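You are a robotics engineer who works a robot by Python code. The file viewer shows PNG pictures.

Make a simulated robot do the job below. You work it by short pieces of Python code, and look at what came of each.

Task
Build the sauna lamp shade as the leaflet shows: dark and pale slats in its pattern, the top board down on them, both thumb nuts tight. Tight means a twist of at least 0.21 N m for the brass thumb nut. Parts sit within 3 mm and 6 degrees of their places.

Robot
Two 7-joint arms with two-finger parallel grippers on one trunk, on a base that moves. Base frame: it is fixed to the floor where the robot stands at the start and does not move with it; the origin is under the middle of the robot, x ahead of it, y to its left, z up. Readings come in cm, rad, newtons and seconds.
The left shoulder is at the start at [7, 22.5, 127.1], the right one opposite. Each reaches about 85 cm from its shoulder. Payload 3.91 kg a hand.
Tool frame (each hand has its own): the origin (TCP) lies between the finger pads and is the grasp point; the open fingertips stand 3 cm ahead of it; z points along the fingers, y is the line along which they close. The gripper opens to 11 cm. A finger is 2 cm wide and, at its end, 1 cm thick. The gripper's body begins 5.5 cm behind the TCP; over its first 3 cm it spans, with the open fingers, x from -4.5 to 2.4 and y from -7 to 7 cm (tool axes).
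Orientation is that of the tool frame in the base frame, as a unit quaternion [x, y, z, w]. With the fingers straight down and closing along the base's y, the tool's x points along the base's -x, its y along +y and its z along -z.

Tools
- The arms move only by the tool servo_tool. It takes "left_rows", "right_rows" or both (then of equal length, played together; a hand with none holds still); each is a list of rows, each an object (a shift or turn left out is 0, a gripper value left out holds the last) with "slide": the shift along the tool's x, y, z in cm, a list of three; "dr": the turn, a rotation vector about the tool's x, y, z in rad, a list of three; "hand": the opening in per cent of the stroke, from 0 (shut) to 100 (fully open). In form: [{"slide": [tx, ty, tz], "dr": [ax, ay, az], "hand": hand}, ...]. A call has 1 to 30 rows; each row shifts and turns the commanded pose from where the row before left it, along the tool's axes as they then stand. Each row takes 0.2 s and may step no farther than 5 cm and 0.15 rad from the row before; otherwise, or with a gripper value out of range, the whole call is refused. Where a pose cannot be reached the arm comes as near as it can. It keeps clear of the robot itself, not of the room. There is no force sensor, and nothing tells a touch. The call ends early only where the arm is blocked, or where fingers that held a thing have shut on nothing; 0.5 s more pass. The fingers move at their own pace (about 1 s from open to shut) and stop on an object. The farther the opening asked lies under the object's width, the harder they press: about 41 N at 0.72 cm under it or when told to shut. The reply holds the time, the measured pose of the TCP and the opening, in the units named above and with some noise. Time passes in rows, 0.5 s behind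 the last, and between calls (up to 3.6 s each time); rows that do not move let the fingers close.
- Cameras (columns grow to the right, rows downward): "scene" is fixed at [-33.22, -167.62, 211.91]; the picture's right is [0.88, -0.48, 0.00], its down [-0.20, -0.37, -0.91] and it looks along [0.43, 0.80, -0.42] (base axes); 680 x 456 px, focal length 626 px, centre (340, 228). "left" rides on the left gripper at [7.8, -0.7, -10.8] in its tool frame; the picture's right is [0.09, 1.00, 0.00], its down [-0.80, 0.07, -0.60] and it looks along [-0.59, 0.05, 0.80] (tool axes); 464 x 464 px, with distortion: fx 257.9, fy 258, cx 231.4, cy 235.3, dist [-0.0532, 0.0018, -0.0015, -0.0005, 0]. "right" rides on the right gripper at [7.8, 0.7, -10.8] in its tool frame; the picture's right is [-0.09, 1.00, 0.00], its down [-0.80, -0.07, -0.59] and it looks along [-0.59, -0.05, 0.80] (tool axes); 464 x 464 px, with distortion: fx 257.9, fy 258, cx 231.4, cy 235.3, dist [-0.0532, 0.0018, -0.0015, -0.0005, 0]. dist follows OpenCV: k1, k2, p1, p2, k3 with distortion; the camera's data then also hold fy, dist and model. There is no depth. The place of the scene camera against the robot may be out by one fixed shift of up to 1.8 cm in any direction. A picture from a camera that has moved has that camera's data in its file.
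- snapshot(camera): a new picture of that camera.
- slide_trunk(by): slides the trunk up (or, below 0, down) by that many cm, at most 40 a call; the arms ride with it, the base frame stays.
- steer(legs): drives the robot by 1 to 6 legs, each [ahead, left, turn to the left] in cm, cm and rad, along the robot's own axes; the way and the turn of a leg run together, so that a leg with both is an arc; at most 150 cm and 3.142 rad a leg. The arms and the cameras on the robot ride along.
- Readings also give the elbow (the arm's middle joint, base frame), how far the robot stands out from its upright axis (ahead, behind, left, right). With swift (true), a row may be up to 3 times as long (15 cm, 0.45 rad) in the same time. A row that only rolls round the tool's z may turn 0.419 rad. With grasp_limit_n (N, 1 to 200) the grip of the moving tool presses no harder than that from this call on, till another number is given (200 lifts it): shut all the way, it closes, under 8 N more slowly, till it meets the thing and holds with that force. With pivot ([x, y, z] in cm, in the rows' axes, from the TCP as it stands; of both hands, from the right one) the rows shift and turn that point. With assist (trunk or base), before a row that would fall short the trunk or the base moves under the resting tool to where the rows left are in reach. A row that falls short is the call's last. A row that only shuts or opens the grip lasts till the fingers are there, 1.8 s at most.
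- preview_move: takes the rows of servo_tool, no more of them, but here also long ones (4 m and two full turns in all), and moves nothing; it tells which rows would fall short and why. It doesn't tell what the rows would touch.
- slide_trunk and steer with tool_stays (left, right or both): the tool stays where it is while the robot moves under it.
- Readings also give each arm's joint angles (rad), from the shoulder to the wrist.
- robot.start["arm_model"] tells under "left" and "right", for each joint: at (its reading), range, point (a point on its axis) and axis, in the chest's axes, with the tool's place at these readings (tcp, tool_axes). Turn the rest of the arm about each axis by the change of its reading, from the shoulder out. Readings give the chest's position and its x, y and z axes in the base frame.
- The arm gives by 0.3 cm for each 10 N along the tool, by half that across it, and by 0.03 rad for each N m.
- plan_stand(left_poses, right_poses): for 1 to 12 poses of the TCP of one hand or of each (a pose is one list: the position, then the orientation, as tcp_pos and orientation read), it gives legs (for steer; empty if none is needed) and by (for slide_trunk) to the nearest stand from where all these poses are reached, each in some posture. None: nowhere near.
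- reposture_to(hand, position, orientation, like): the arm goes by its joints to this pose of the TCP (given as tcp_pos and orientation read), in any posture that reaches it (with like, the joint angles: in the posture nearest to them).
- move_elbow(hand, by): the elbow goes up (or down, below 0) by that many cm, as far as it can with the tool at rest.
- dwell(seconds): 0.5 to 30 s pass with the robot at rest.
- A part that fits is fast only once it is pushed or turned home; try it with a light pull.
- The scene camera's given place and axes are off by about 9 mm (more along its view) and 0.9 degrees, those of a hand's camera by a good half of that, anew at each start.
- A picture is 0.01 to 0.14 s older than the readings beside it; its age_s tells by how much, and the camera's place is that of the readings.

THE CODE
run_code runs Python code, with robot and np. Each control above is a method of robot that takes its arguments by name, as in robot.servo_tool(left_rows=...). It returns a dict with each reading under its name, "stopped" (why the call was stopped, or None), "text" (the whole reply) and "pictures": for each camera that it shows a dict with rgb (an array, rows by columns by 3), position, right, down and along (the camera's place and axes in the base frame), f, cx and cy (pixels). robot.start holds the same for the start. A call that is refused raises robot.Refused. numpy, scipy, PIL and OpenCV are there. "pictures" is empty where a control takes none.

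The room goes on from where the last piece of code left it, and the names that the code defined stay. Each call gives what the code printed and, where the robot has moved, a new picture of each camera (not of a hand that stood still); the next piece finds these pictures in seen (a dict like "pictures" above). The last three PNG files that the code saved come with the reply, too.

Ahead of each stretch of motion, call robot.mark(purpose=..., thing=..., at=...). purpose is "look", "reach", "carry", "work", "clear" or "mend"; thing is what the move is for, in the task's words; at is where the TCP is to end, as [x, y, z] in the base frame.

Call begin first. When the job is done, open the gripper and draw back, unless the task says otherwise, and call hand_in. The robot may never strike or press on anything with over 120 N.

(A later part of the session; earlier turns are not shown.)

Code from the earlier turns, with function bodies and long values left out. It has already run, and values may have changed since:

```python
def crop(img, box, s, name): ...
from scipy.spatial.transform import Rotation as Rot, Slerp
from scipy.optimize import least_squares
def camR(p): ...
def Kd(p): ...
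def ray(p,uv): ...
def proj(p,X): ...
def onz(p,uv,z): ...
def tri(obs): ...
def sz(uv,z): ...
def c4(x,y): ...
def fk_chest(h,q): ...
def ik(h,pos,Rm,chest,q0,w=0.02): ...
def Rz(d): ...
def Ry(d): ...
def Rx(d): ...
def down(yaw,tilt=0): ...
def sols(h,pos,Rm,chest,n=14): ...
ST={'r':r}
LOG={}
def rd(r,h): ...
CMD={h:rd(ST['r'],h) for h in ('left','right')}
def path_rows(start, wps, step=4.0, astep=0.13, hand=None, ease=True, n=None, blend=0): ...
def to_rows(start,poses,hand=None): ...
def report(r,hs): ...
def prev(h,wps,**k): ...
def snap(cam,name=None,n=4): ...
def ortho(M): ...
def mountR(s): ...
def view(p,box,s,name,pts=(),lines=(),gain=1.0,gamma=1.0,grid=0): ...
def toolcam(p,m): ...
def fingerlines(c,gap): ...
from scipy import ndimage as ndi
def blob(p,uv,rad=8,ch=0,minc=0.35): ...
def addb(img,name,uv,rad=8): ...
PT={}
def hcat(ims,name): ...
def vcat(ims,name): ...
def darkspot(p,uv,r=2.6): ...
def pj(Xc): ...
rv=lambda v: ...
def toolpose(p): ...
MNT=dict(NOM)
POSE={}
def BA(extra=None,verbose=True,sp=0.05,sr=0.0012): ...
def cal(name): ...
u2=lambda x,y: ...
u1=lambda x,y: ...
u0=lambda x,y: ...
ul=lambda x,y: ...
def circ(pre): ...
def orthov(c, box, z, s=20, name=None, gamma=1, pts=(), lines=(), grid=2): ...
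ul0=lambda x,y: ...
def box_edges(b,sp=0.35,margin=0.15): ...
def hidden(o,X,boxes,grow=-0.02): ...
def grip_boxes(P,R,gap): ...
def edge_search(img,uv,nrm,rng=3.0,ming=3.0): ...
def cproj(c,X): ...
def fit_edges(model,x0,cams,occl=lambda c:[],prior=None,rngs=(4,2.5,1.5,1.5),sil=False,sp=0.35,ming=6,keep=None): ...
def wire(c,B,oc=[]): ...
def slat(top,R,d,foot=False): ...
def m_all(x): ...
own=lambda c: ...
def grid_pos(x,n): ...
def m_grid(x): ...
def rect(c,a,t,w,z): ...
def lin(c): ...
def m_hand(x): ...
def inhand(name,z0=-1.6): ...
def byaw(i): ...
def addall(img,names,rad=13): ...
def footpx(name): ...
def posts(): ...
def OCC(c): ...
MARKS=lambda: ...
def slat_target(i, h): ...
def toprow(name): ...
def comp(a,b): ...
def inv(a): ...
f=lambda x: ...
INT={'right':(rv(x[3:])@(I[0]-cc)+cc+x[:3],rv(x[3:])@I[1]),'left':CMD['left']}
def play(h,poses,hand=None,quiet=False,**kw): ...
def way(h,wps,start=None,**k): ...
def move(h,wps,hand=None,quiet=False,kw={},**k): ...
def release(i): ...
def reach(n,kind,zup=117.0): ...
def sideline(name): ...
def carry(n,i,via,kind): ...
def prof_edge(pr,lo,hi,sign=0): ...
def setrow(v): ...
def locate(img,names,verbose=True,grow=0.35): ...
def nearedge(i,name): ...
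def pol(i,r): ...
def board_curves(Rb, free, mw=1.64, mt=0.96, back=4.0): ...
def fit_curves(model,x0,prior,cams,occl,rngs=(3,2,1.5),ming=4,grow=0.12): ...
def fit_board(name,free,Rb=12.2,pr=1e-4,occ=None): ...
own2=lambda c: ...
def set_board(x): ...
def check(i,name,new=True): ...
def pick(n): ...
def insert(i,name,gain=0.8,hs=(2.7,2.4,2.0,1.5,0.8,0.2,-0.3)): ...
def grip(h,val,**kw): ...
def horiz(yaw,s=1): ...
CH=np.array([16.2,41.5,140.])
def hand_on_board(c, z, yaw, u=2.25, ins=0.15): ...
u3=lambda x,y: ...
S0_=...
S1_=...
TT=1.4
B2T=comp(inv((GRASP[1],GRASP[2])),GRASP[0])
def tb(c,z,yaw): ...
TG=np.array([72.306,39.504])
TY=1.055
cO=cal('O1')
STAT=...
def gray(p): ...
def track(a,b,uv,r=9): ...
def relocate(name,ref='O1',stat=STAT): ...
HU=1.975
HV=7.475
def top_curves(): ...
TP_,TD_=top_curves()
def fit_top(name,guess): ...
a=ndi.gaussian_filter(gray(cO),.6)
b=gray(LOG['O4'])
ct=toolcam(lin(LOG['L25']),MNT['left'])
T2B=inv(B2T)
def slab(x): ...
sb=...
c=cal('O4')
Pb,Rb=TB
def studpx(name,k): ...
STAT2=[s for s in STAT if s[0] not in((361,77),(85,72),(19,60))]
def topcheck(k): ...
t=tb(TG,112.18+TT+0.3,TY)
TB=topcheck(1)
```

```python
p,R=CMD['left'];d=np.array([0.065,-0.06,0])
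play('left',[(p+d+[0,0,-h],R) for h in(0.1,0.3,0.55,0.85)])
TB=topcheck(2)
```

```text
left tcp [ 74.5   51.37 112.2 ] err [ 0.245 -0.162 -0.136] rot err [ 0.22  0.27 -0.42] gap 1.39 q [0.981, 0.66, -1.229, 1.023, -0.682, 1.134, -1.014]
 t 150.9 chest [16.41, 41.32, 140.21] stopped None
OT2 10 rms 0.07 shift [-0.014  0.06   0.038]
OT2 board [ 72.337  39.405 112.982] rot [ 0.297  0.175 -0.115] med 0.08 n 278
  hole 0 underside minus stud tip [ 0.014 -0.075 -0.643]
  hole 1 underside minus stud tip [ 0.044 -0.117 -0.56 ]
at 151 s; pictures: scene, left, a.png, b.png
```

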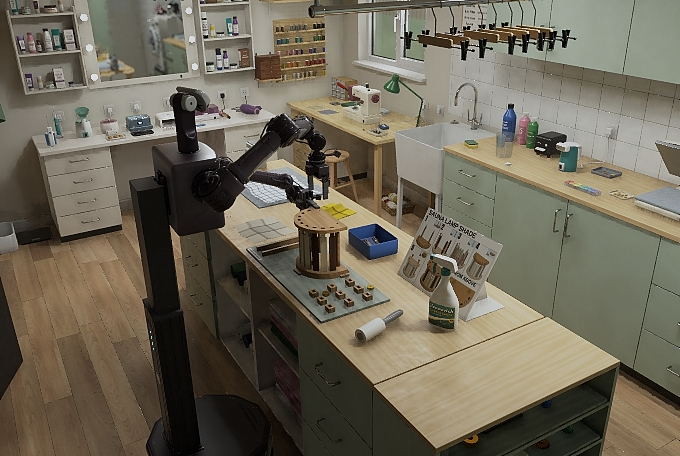

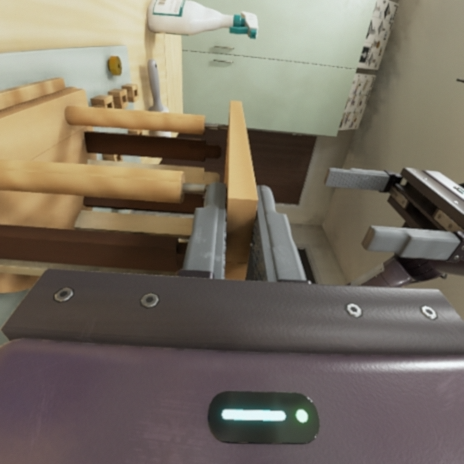

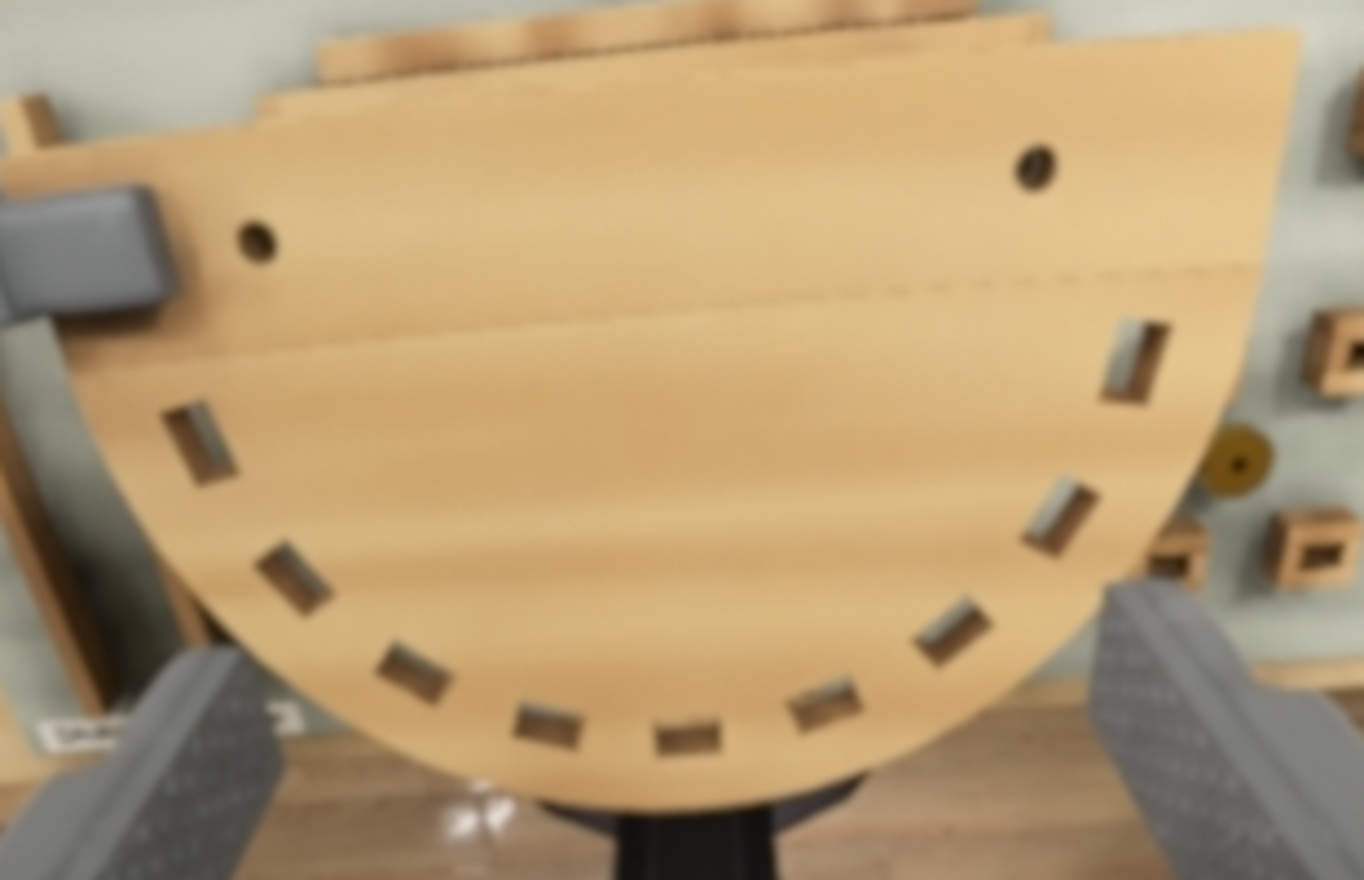

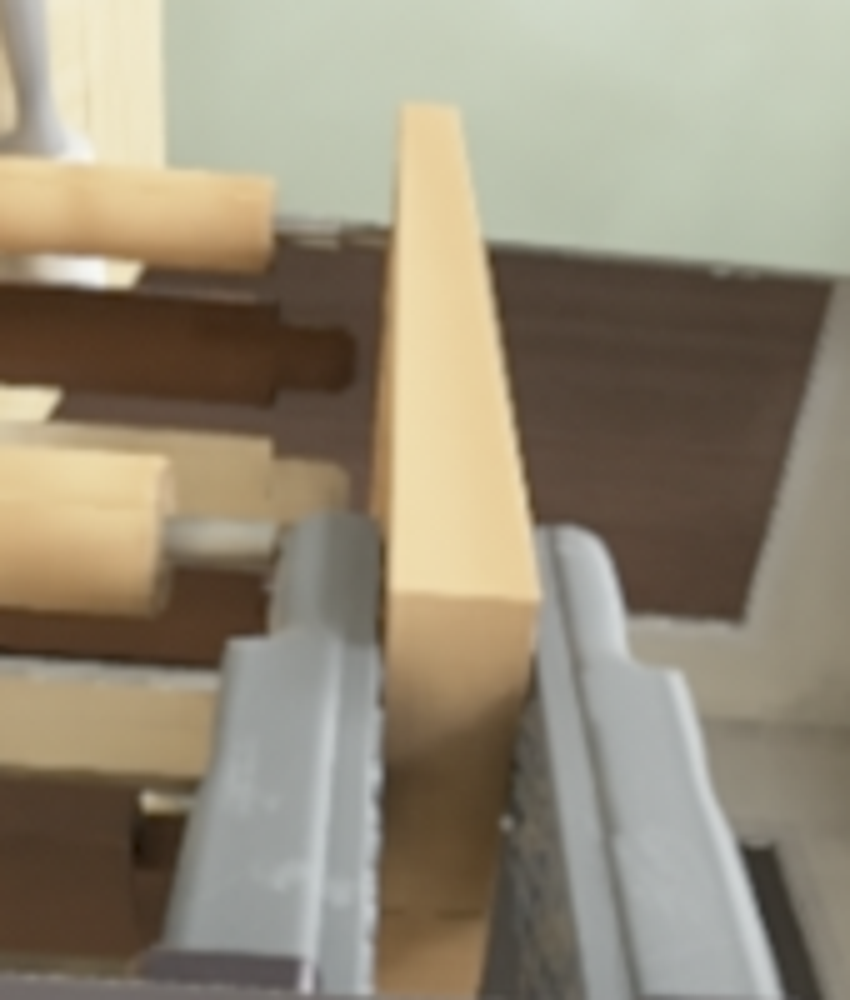

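```python
p,R=CMD['left'];d=np.array([-0.02,0.07,0])
play('left',[(p+d+[0,0,-h],R) for h in(0.4,0.8,1.05,1.3,1.55,1.8)])
TB=topcheck(3)
```

```text
left tcp [ 74.42  51.6  110.49] err [ 0.185 -0.002 -0.046] rot err [ 0.38  0.19 -0.34] gap 1.39 q [0.981, 0.632, -1.272, 0.962, -0.66, 1.171, -1.035]
 t 152.6 chest [16.41, 41.31, 140.21] stopped None
OT3 10 rms 0.08 shift [-0.03   0.056  0.042]
OT3 board [ 72.303  39.515 111.033] rot [ 0.319  0.373 -0.05 ] med 0.12 n 276
  hole 0 underside minus stud tip [-0.016  0.038 -2.603]
  hole 1 underside minus stud tip [-0.003 -0.004 -2.513]
at 153 s; pictures: scene, left, a.png, b.png
```

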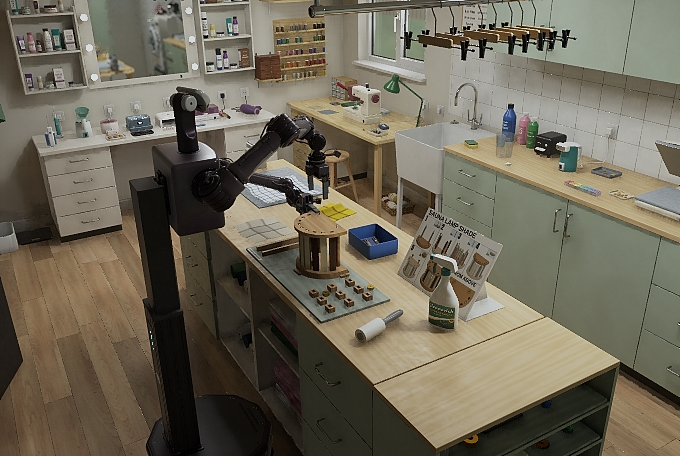

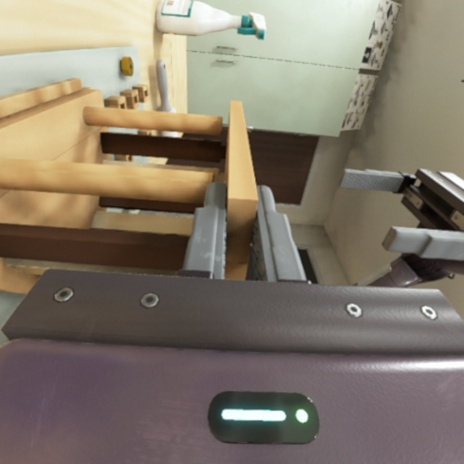

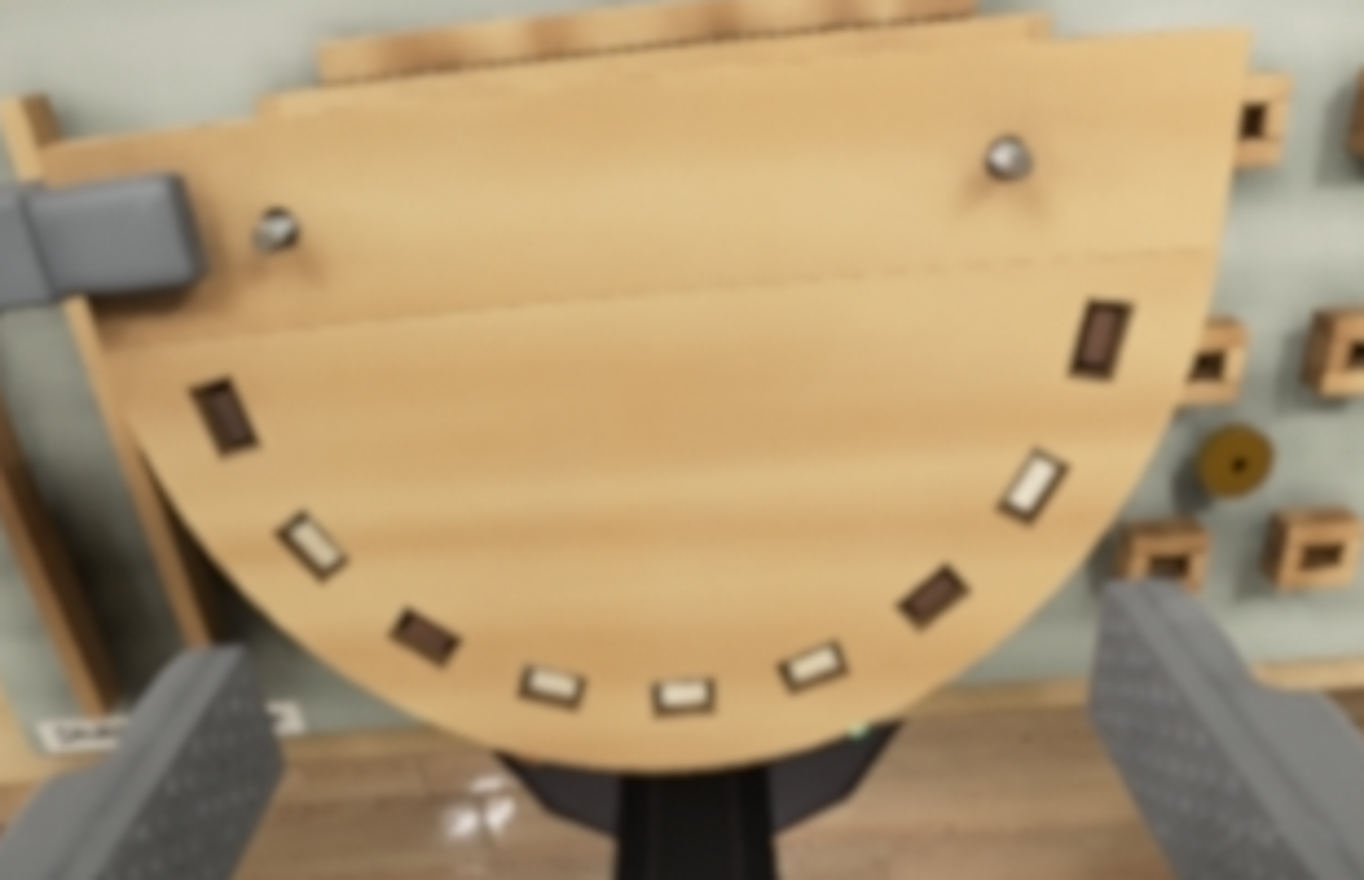

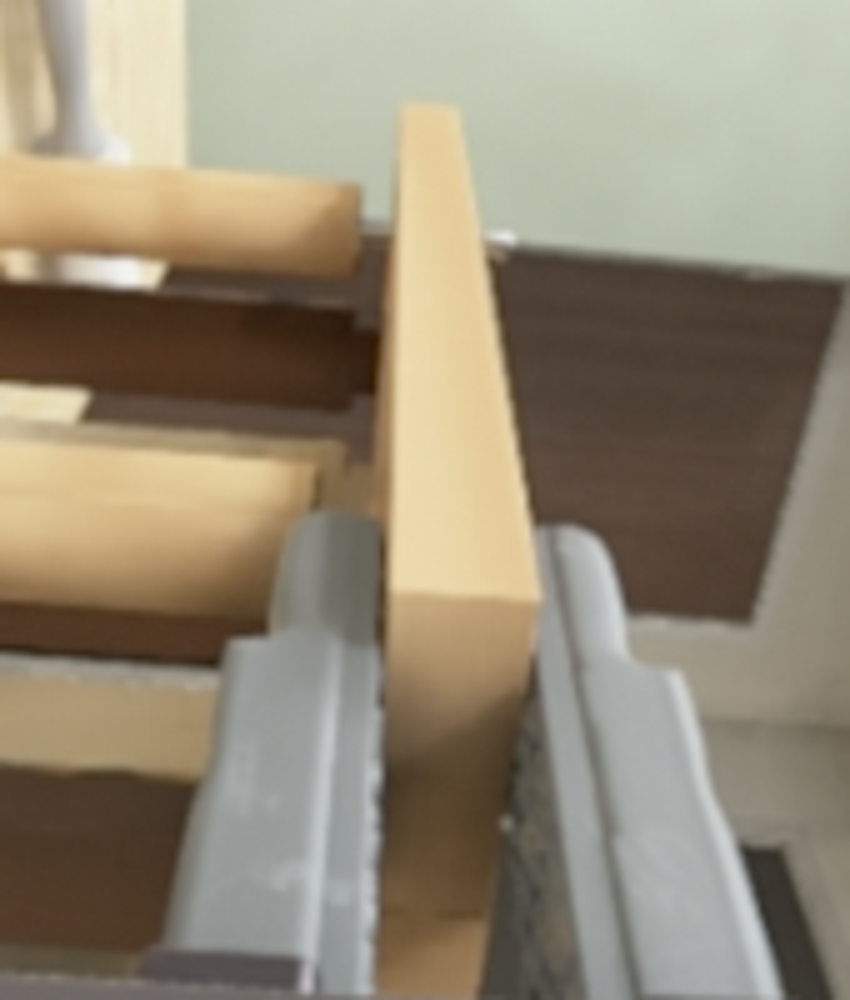

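```python
p,R=CMD['left']
play('left',[(p+[0,0,-h],R) for h in(0.4,0.75,1.0)])
TB=topcheck(4)
```

```text
left tcp [ 74.44  51.64 109.55] err [0.205 0.038 0.014] rot err [-0.11  0.18 -0.18] gap 1.39 q [0.977, 0.611, -1.293, 0.922, -0.644, 1.197, -1.044]
 t 153.5 chest [16.37, 41.32, 140.21] stopped None
OT4 10 rms 0.05 shift [-0.025  0.029  0.055]
OT4 board [ 72.352  39.611 110.294] rot [-0.865  0.579 -0.097] med 0.17 n 280
  hole 0 underside minus stud tip [ 0.022  0.103 -3.195]
  hole 1 underside minus stud tip [ 0.047  0.06  -3.414]
at 153 s; pictures: scene, left, a.png, b.png
```

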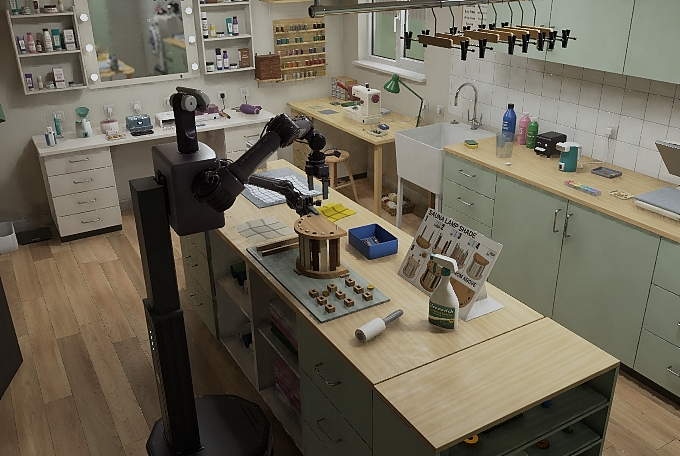

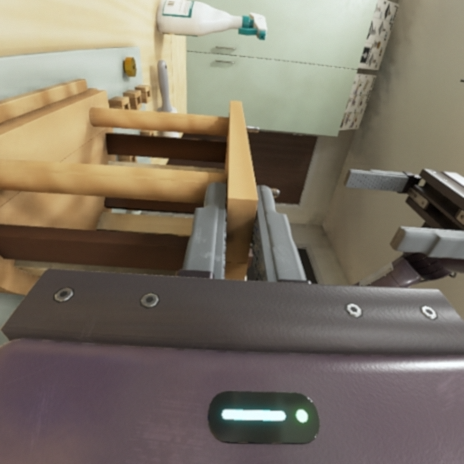

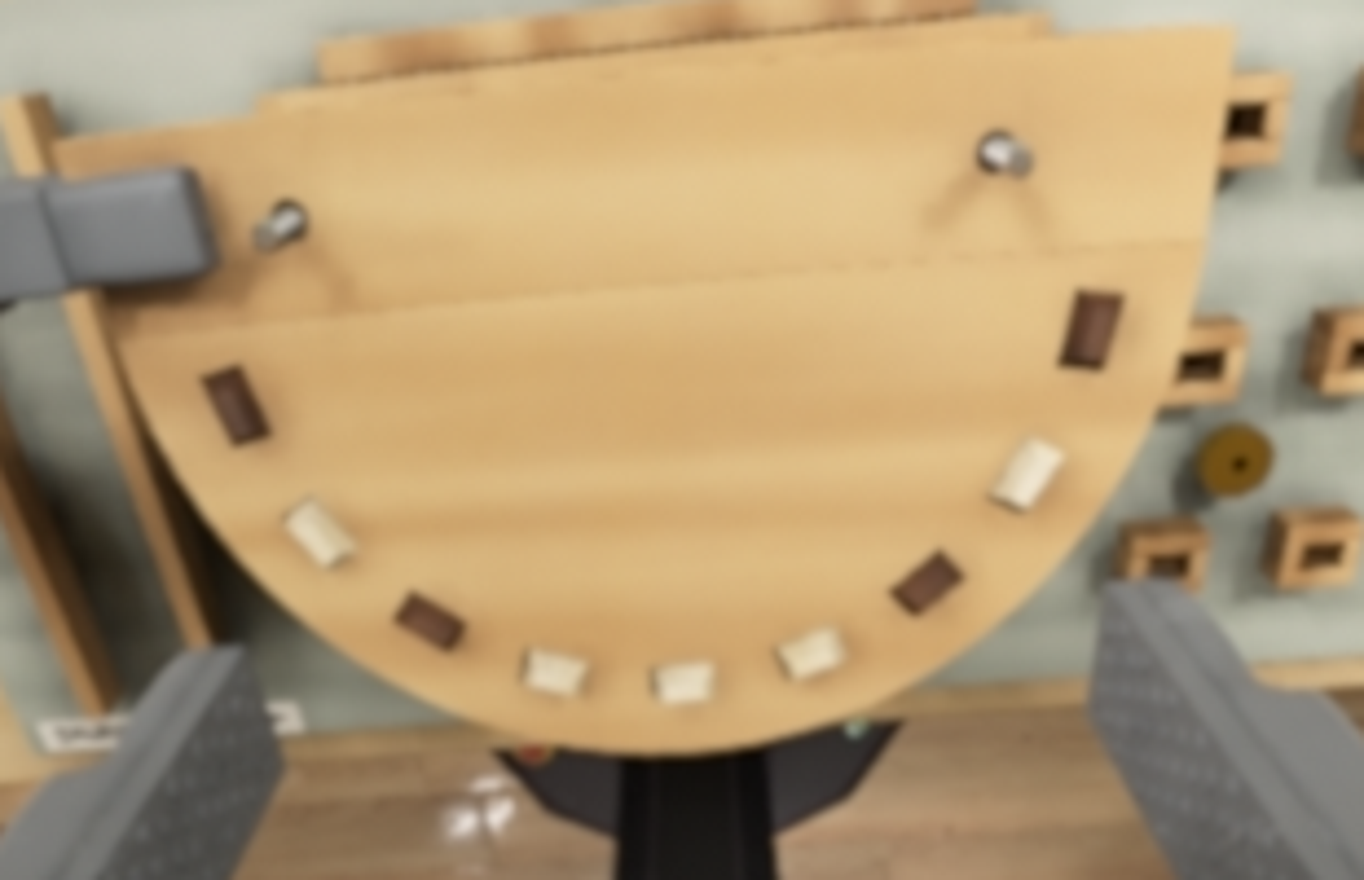

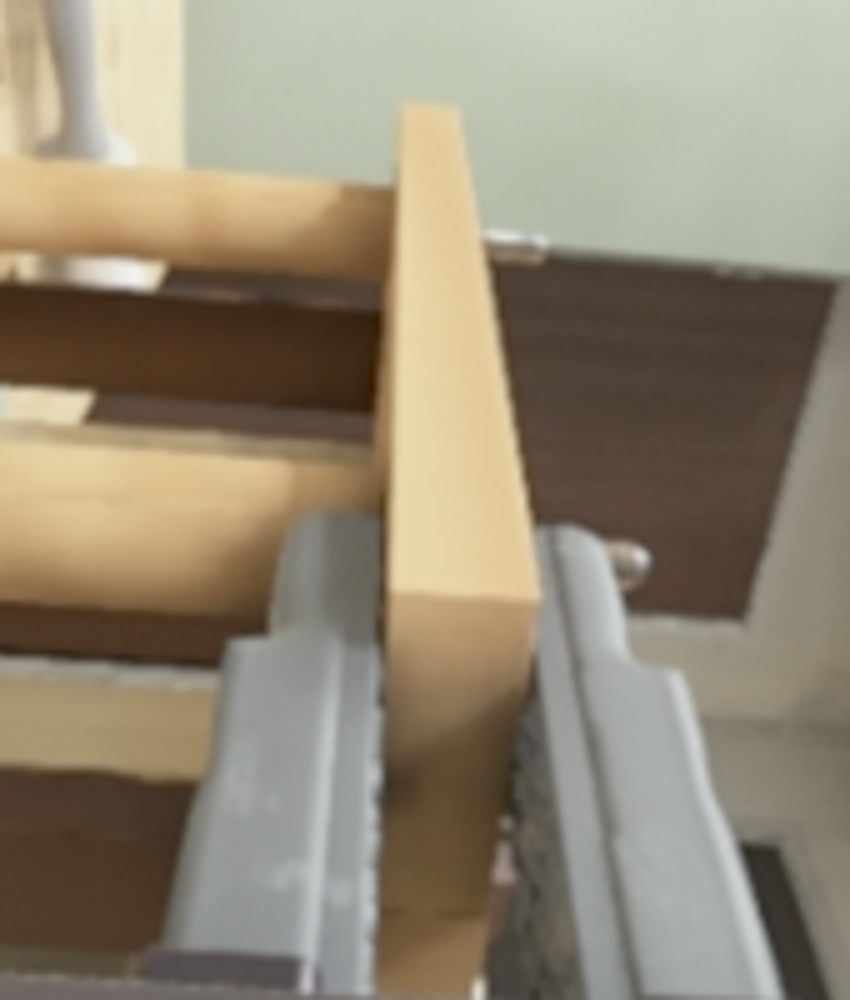

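```python
p,R=CMD['left']
robot.mark(purpose='clear',thing='top board',at=[74.2,60,113])
grip('left',32)
play('left',[(p+d,R) for d in([0,1.0,0],[0,3.0,0],[-.1,5.2,0.3],[-.1,7.4,2.0],[-.1,8.4,3.4])],hand={1:100})
snap('left','L30',8);snap('right','O5',6);relocate('O5',stat=STAT2)
c=cal('L30');uv=cproj(c,PT['N1'])[0];u,v=int(uv[0]),int(uv[1])
S30=snap('scene','S30',10)
hcat([view(c,(u-22,v-18,u+14,v+18),14,None,grid=5,pts=[uv,cproj(c,np.r_[PT['N1'][:2],90.66])[0]]),view(S30,(355,278,385,305),16,None),view(LOG['GA0'],(45,182,85,222),12,None)],'a.png')
view(c,(150,60,300,220),6,'b.png',pts=cproj(c,[S0_,S1_]),grid=10)
```

```text
left tcp [ 74.45  51.62 109.42] err [ 0.215  0.018 -0.116] rot err [ 0.22 -0.06 -0.42] gap 3.57 q [0.979, 0.614, -1.297, 0.929, -0.644, 1.19, -1.047]
 t 154.4 chest [16.37, 41.32, 140.21] stopped None
left tcp [ 74.39  59.92 112.59] err [ 0.255 -0.082 -0.346] rot err [ 0.06  0.19 -0.5 ] gap 10.96 q [1.077, 0.754, -1.388, 0.922, -0.675, 1.354, -1.035]
 t 156.3 chest [16.36, 41.36, 140.21] stopped None
O5 10 rms 0.07 shift [-0.019  0.038  0.062]
at 156 s; pictures: scene, left, a.png, b.png
```

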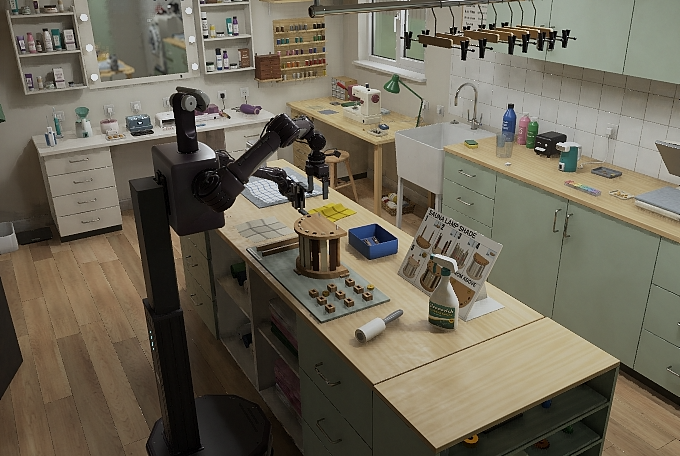

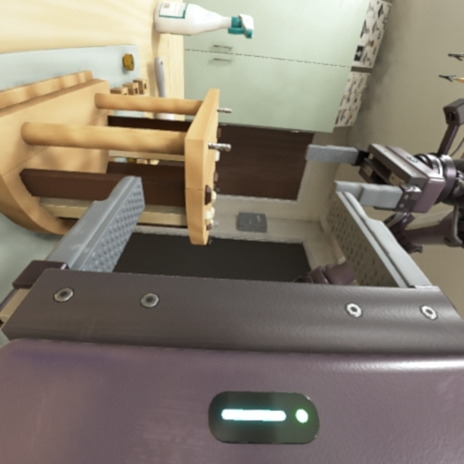

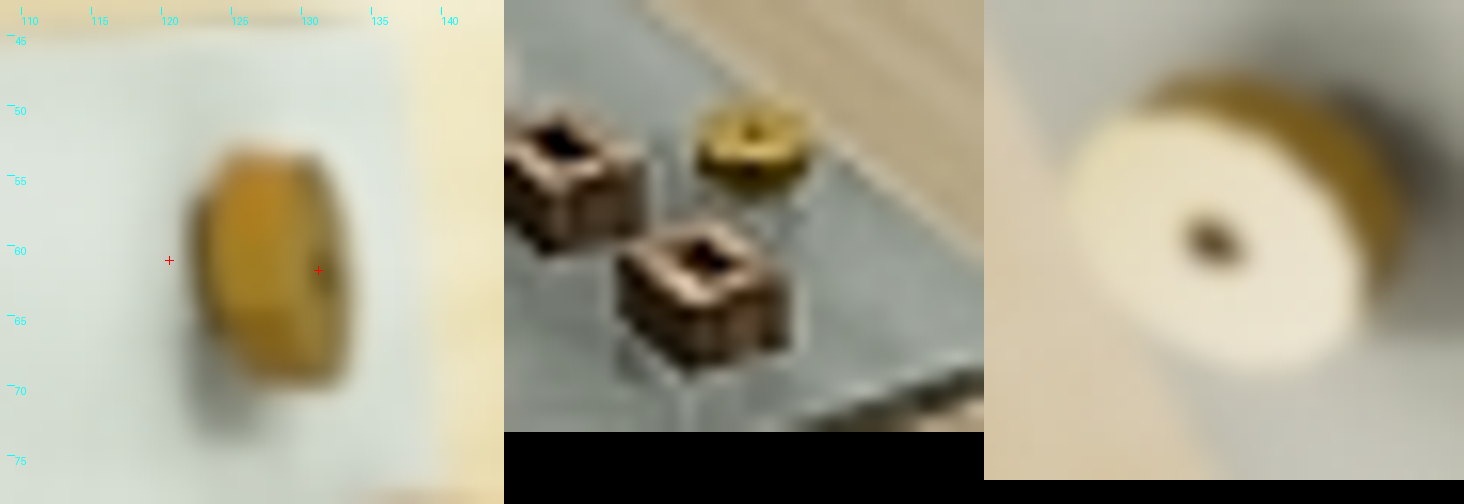

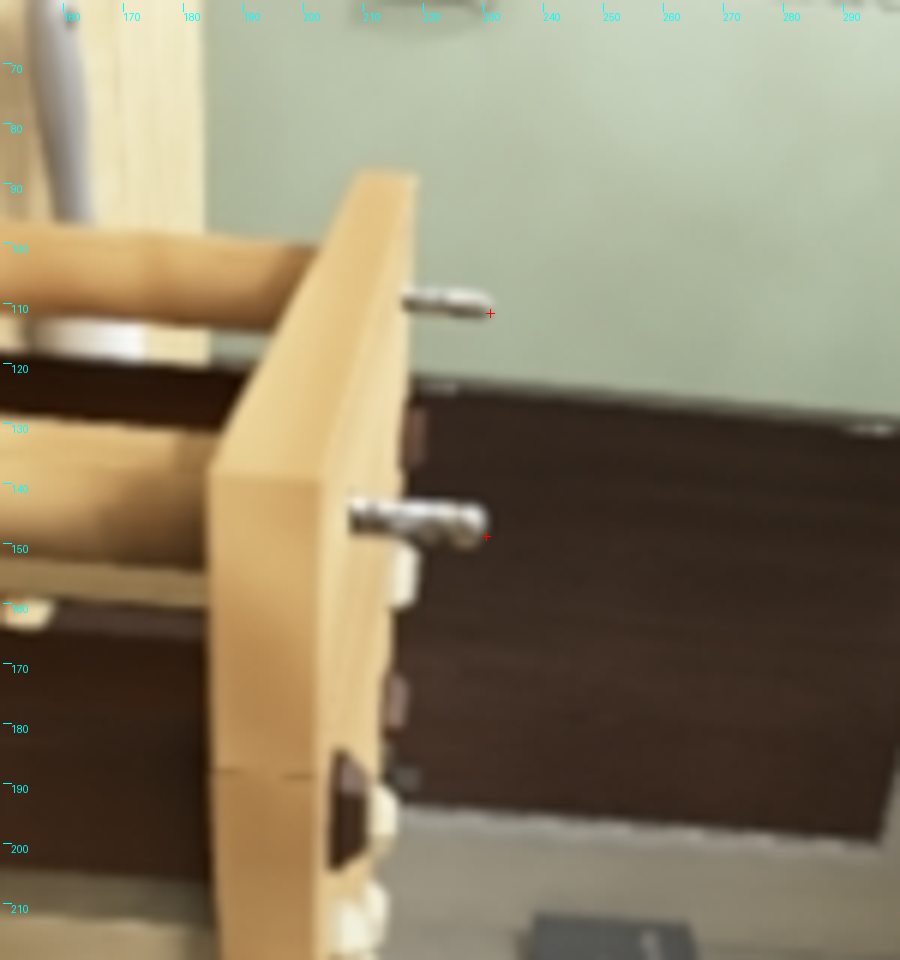

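```python
N=PT['N0'];NZ=94.55;Rn=down(181.1)
robot.mark(purpose='reach',thing='thumb nut',at=[float(N[0]),float(N[1]),NZ])
CMD['right']=INT['right']
ps=way('right',[(np.r_[N[:2]+[.3,.8],117.5],Rn),(np.r_[N[:2],NZ+3.0],Rn)],blend=0.8,step=3.6)
play('right',ps+[ps[-1]],hand=44)
snap('right','N1a',6);c=cal('N1a')
view(c,(170,110,300,230),8,'a.png',pts=cproj(c,[N]),grid=10)
```

```text
right tcp [61.11 16.89 97.87] err [ 0.142 -0.197  0.32 ] rot err [-0.11 -0.12 -0.3 ] gap 4.88 q [1.618, 0.787, -2.175, 1.717, -0.998, -0.051, -0.679]
 t 160.3 chest [16.35, 41.15, 140.0] stopped None
at 160 s; pictures: scene, right, a.png
```

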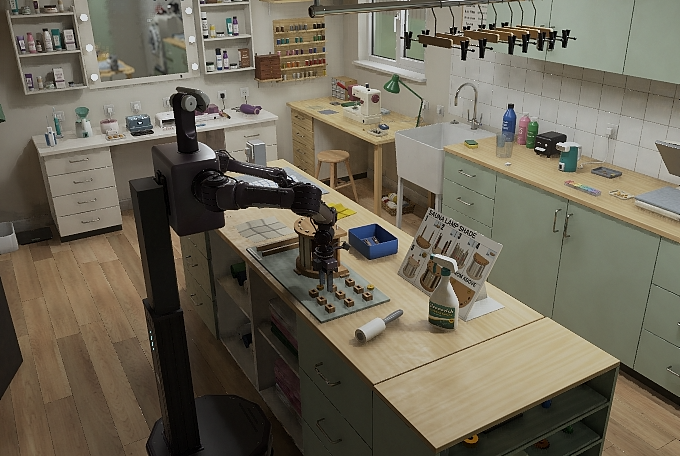

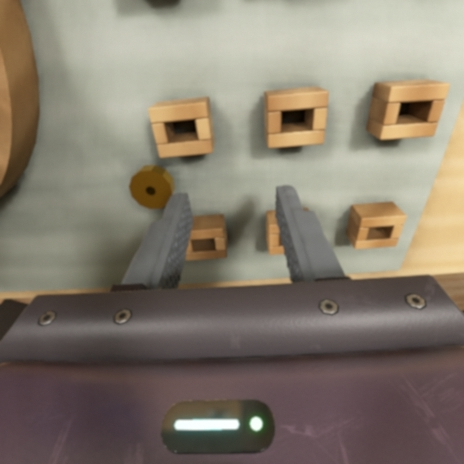

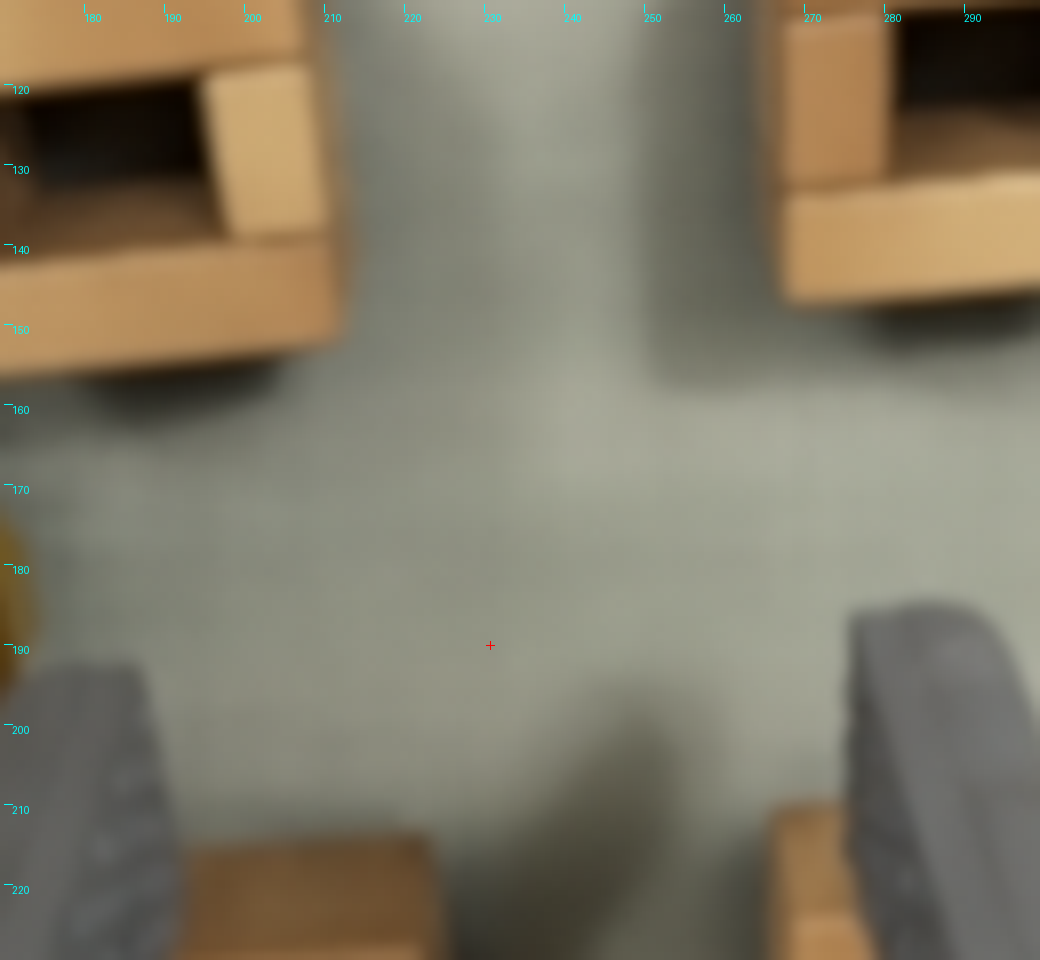

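```python
c=cal('N1a');uv=darkspot(LOG['N1a'],(150.5,190),3.5);print(uv,onz(c,uv,92.72),'old',PT['N0'],'tool',c['tool'][0])
S31=snap('scene','S31',8);snap('left','L31',6)
vcat([hcat([view(LOG[n],(320,120,400,190),6,None) for n in('O1','OT4','O5')],None),hcat([view(S30,(295,270,365,320),7,None),view(S31,(295,270,365,320),7,None),view(LOG['N1a'],(115,155,195,220),6,None,gamma=.7)],None)],'a.png')
hcat([view(LOG[n],(80,40,190,220),5,None) for n in('L30','L31')],'b.png')
```

```text
[149.716 190.069] [61.331 22.429 92.72 ] old [60.968 17.087 92.742] tool [61.071 16.968 97.803]
at 160 s; pictures: a.png, b.png
```

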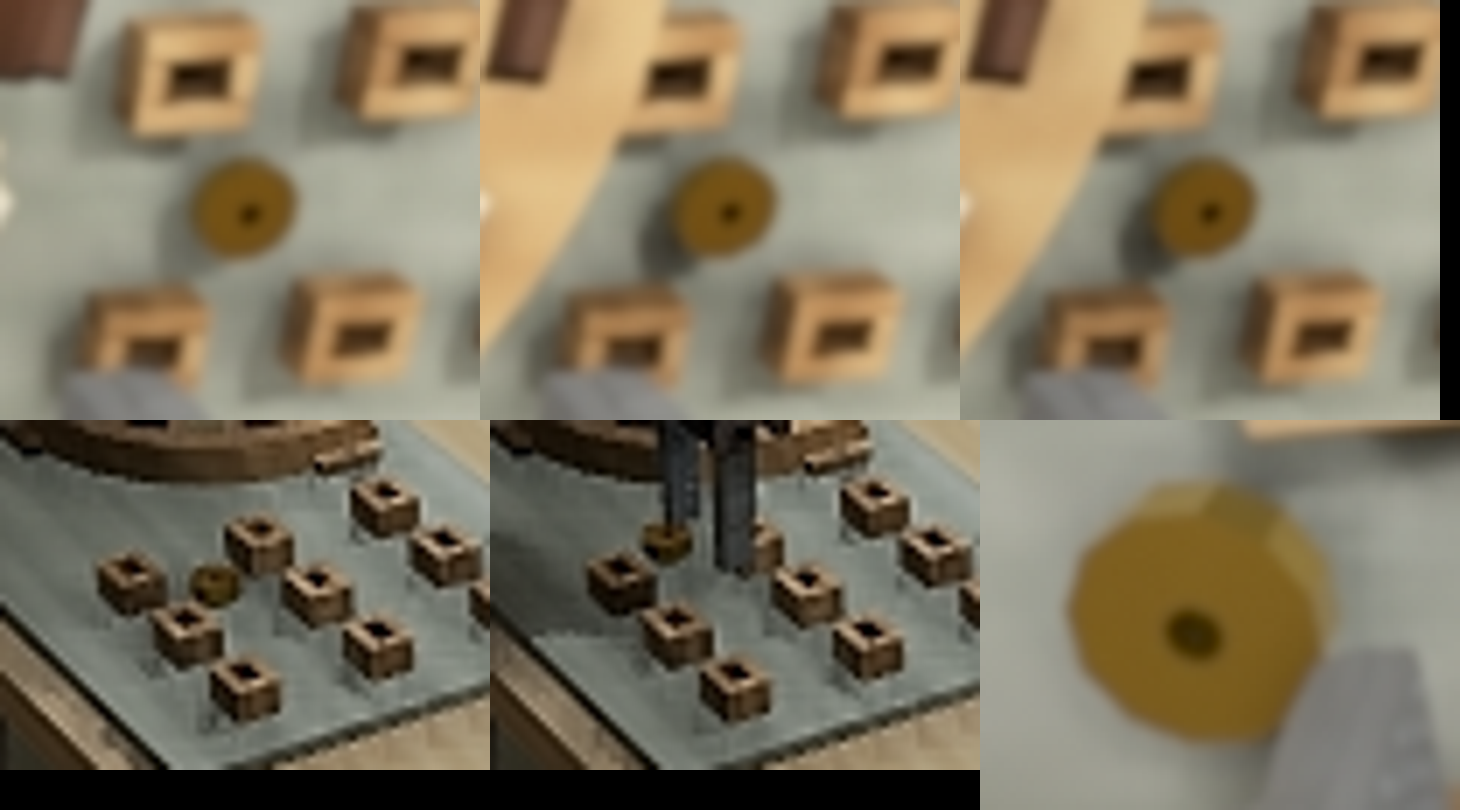

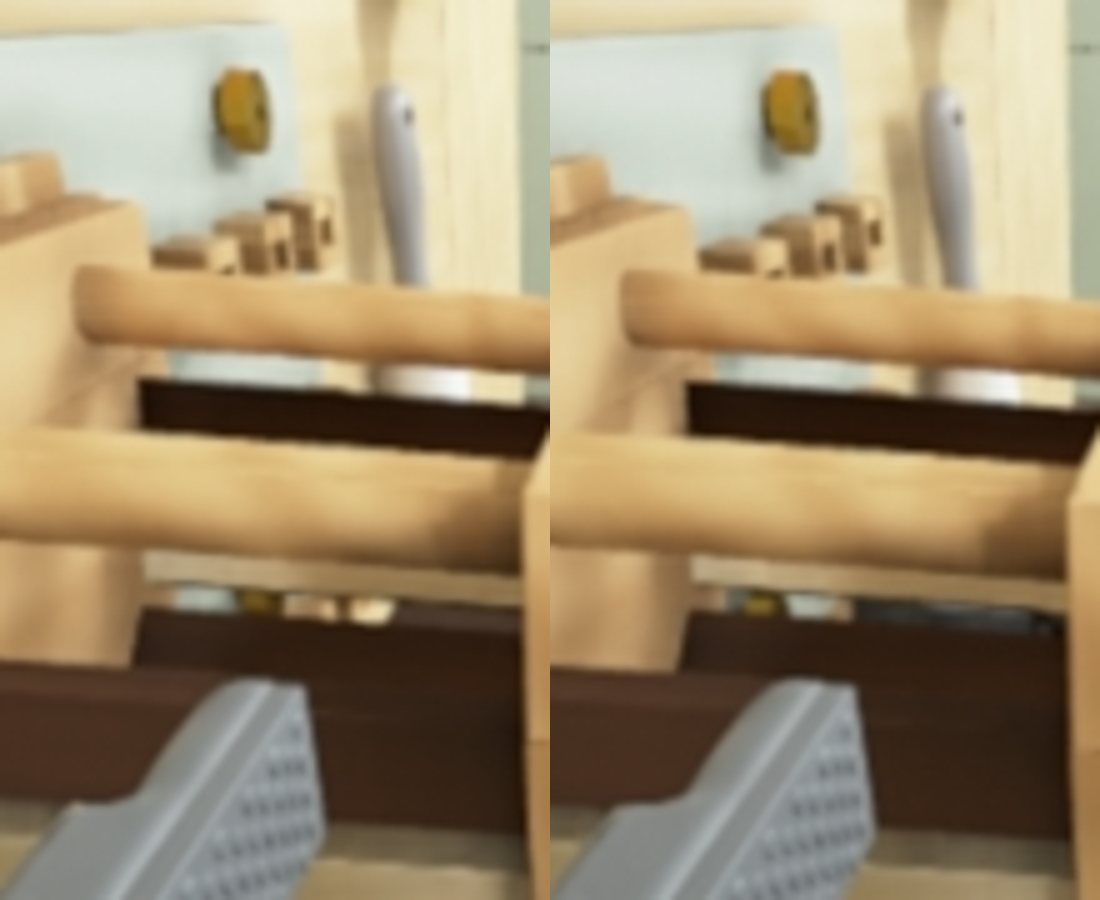

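```python
N=np.array([61.33,22.43,92.72])
robot.mark(purpose='reach',thing='thumb nut',at=[61.33,22.43,NZ])
CMD['right']=(c['tool'][0],Rn)
p=CMD['right'][0];g=np.r_[N[:2],NZ]
play('right',[(q,Rn) for q in(p+(g-p)*[.2,.2,0],p+(g-p)*[.6,.6,.02],p+(g-p)*[.93,.93,.15],p+(g-p)*[1,1,.45],p+(g-p)*[1,1,.8],g,g)])
snap('right','N1b',6);c=cal('N1b')
def nut_in_tool(name,zt):
    ct=toolcam(LOG[name],MNT['right']);uv0=cproj(ct,[0,0,zt])[0]
    g=ndi.gaussian_laplace(np.log(LOG[name]['rgb'][...,0]+5),3.5);u,v=int(uv0[0]),int(uv0[1]);w=g[v-9:v+10,u-9:u+10];i=np.unravel_index(w.argmax(),w.shape)
    x0=onz(ct,(u+i[1]-9,v+i[0]-9),zt);a=np.radians(np.arange(0,360,12.))
    s=fit_curves(lambda x:(np.stack([x[0]+x[2]*np.cos(a),x[1]+x[2]*np.sin(a),0*a+zt],1),np.stack([-np.sin(a),np.cos(a),0*a],1)),[*x0[:2],.3],np.array([.1,.1,.1]),[ct],lambda c:[],rngs=(2,1.2),ming=1.5)
    print(name,'nut hole in tool',s.x);return np.r_[s.x[:2],zt],ct
zt=c['tool'][0][2]-92.72;nt,ct=nut_in_tool('N1b',zt)
view(ct,(170,170,300,280),8,'a.png',pts=cproj(ct,[nt,[0,0,zt]]),gamma=.7)
```

```text
right tcp [61.4  22.34 94.38] err [ 0.07 -0.09 -0.17] rot err [-0.11 -0.12 -0.3 ] gap 4.88 q [1.504, 0.616, -2.136, 1.62, -0.969, -0.087, -0.592]
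 t 161.9 chest [16.38, 41.2, 140.0] stopped None
N1b nut hole in tool [-0.057  0.044  0.304]
at 162 s; pictures: scene, right, a.png
```

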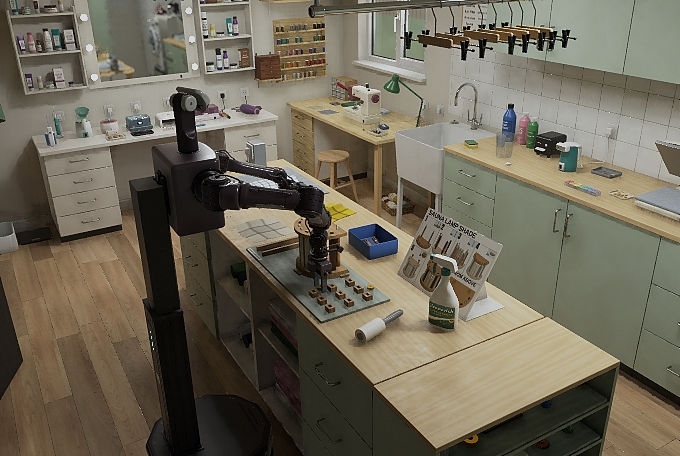

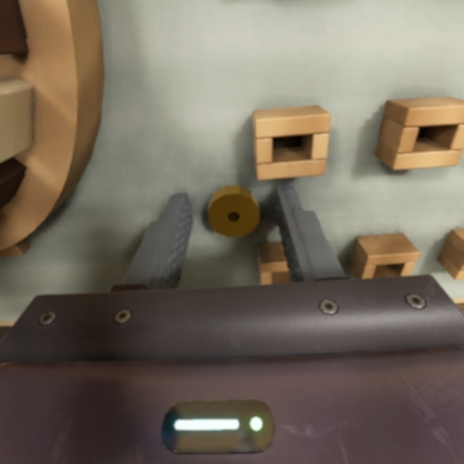

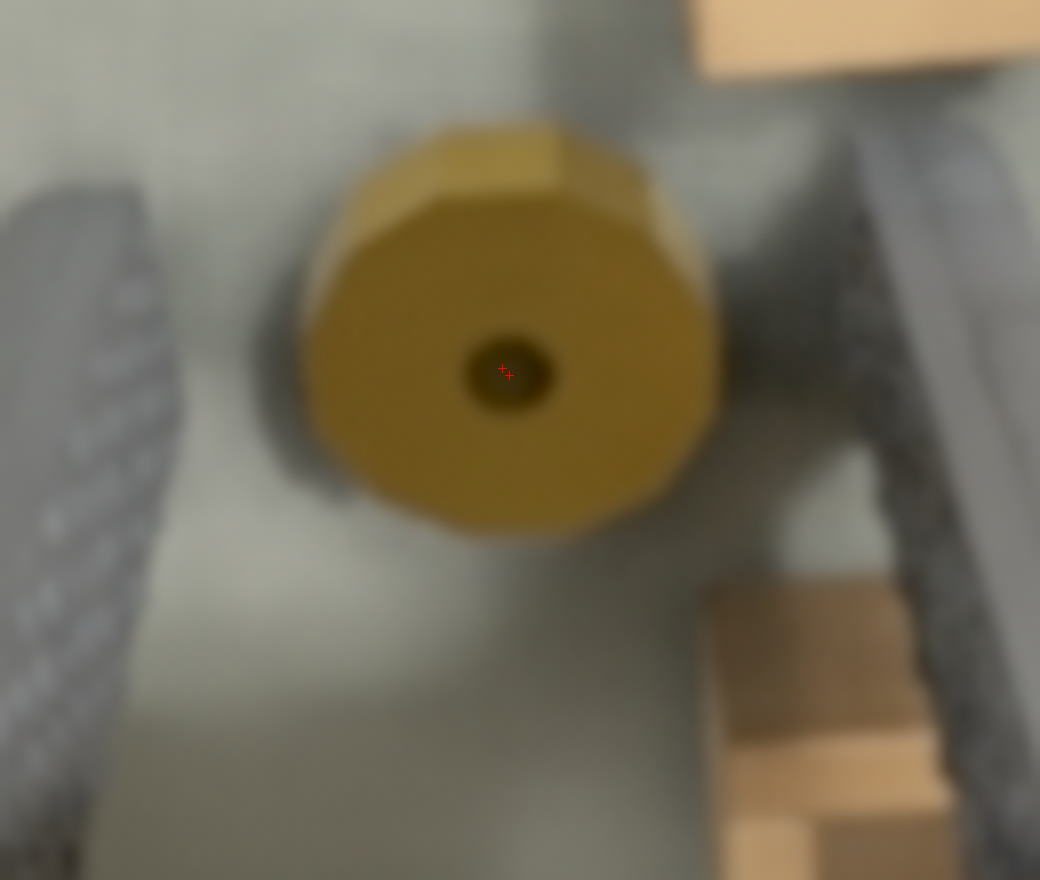

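```python
grip('right',0,grasp_limit_n=20)
snap('right','N1c',6);zt=(cal('N1c')['tool'][0][2]+cal('N1b')['tool'][0][2])/2-92.72;NT,ct=nut_in_tool('N1c',zt);print(NT)
# studs now, from the last overhead picture
c5=cal('O5');cO=cal('O1')
for k,(S,uv) in enumerate(((S0_,(311.3,87.3)),(S1_,(139.6,103.1)))): print(k,cproj(c5,S)[0],cproj(cO,S)[0],uv)
ims=[]
for S in(S0_,S1_):
    uv=cproj(c5,S)[0];u,v=int(uv[0]),int(uv[1]);a=np.radians(np.arange(0,361,20))
    ims.append(view(c5,(u-14,v-14,u+14,v+14),20,None,lines=[cproj(c5,S+np.stack([.25*np.cos(a),.25*np.sin(a),0*a],1)),cproj(c5,S+np.stack([.375*np.cos(a),.375*np.sin(a),0*a-1.92],1))]))
hcat(ims,'a.png')
NH=1.7
def nut_target(S,yaw,gap):
    R=down(yaw);return S+[0,0,gap+NH]-R@NT,R
p,R=INT['right']
wp=[(p+[0,-.3,12],R),(p+[1,0.5,23.5],down(190)),(np.r_[(p[:2]+S1_[:2])/2,119],down(255)),nut_target(S1_,310,2.2),nut_target(S1_,310,0.6)]
rows,ps=path_rows(INT['right'],wp,blend=0.8,step=3.8,astep=0.14);print(len(rows),robot.preview_move(right_rows=rows)['text'])
q=np.array(ST['r']['right_joint angles'])
for P,R in ps: q,e,mg=ik('right',P,R,CH,q,w=0.03)
print(q,e,mg)
```

```text
right tcp [61.44 22.52 94.5 ] err [ 0.11  0.09 -0.05] rot err [-0.23 -0.35 -0.3 ] gap 2.76 q [1.504, 0.62, -2.135, 1.625, -0.967, -0.094, -0.59]
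 t 163.8 chest [16.38, 41.19, 139.99] stopped None
N1c nut hole in tool [-0.067  0.004  0.3  ]
[-0.067  0.004  1.741]
0 [311.408  87.078] [311.665  87.296] (311.3, 87.3)
1 [139.916 103.629] [140.012 103.426] (139.6, 103.1)
23 every row is in reach
[ 1.915 -0.307 -2.352  0.84  -1.065  0.821 -2.61 ] 0.0005402750453905239 0.09409734095851124
at 164 s; pictures: scene, right, a.png
```

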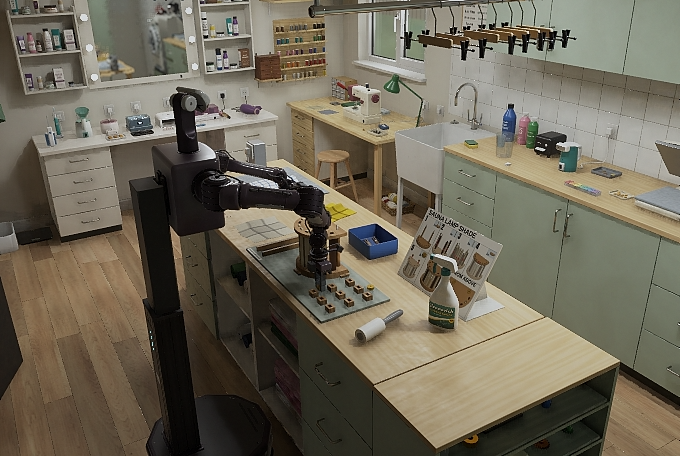

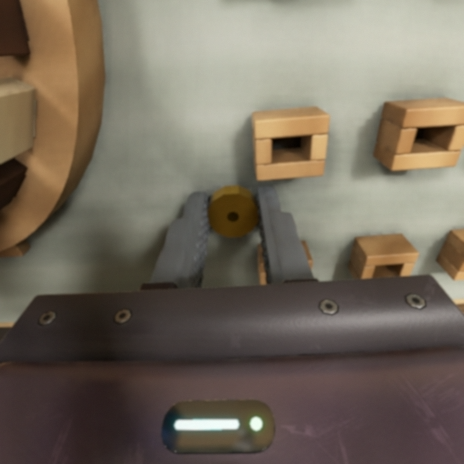

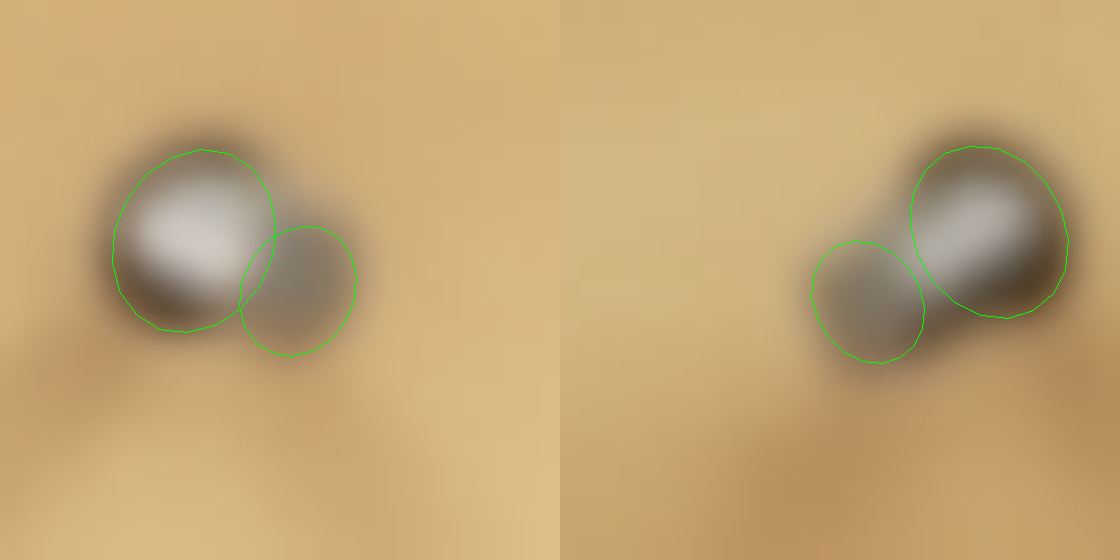

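```python
robot.mark(purpose='carry',thing='thumb nut',at=[float(v) for v in nut_target(S1_,310,0)[0]])
CMD['right']=INT['right']
play('right',ps+[ps[-1]])
snap('right','N1d',6);snap('left','L32',6);c=cal('N1d');l=cal('L32')
nut_in_tool('N1d',NT[2])
view(c,(60,40,400,290),3.6,'a.png',pts=cproj(c,[S1_,S1_-[0,0,1.92]]),gamma=.8)
view(l,(195,115,285,180),14,'b.png',pts=cproj(l,[S1_]),grid=5,gamma=.8)
```

```text
right tcp [ 74.3   46.87 116.38] err [ 0.207 -0.214  0.163] rot err [-0.25 -0.26 -0.16] gap 2.76 q [1.969, -0.283, -2.368, 0.93, -0.995, 0.819, -2.531]
 t 169.7 chest [16.39, 41.63, 139.97] stopped None
N1d nut hole in tool [-0.063  0.003  0.283]
at 170 s; pictures: scene, right, a.png, b.png
```

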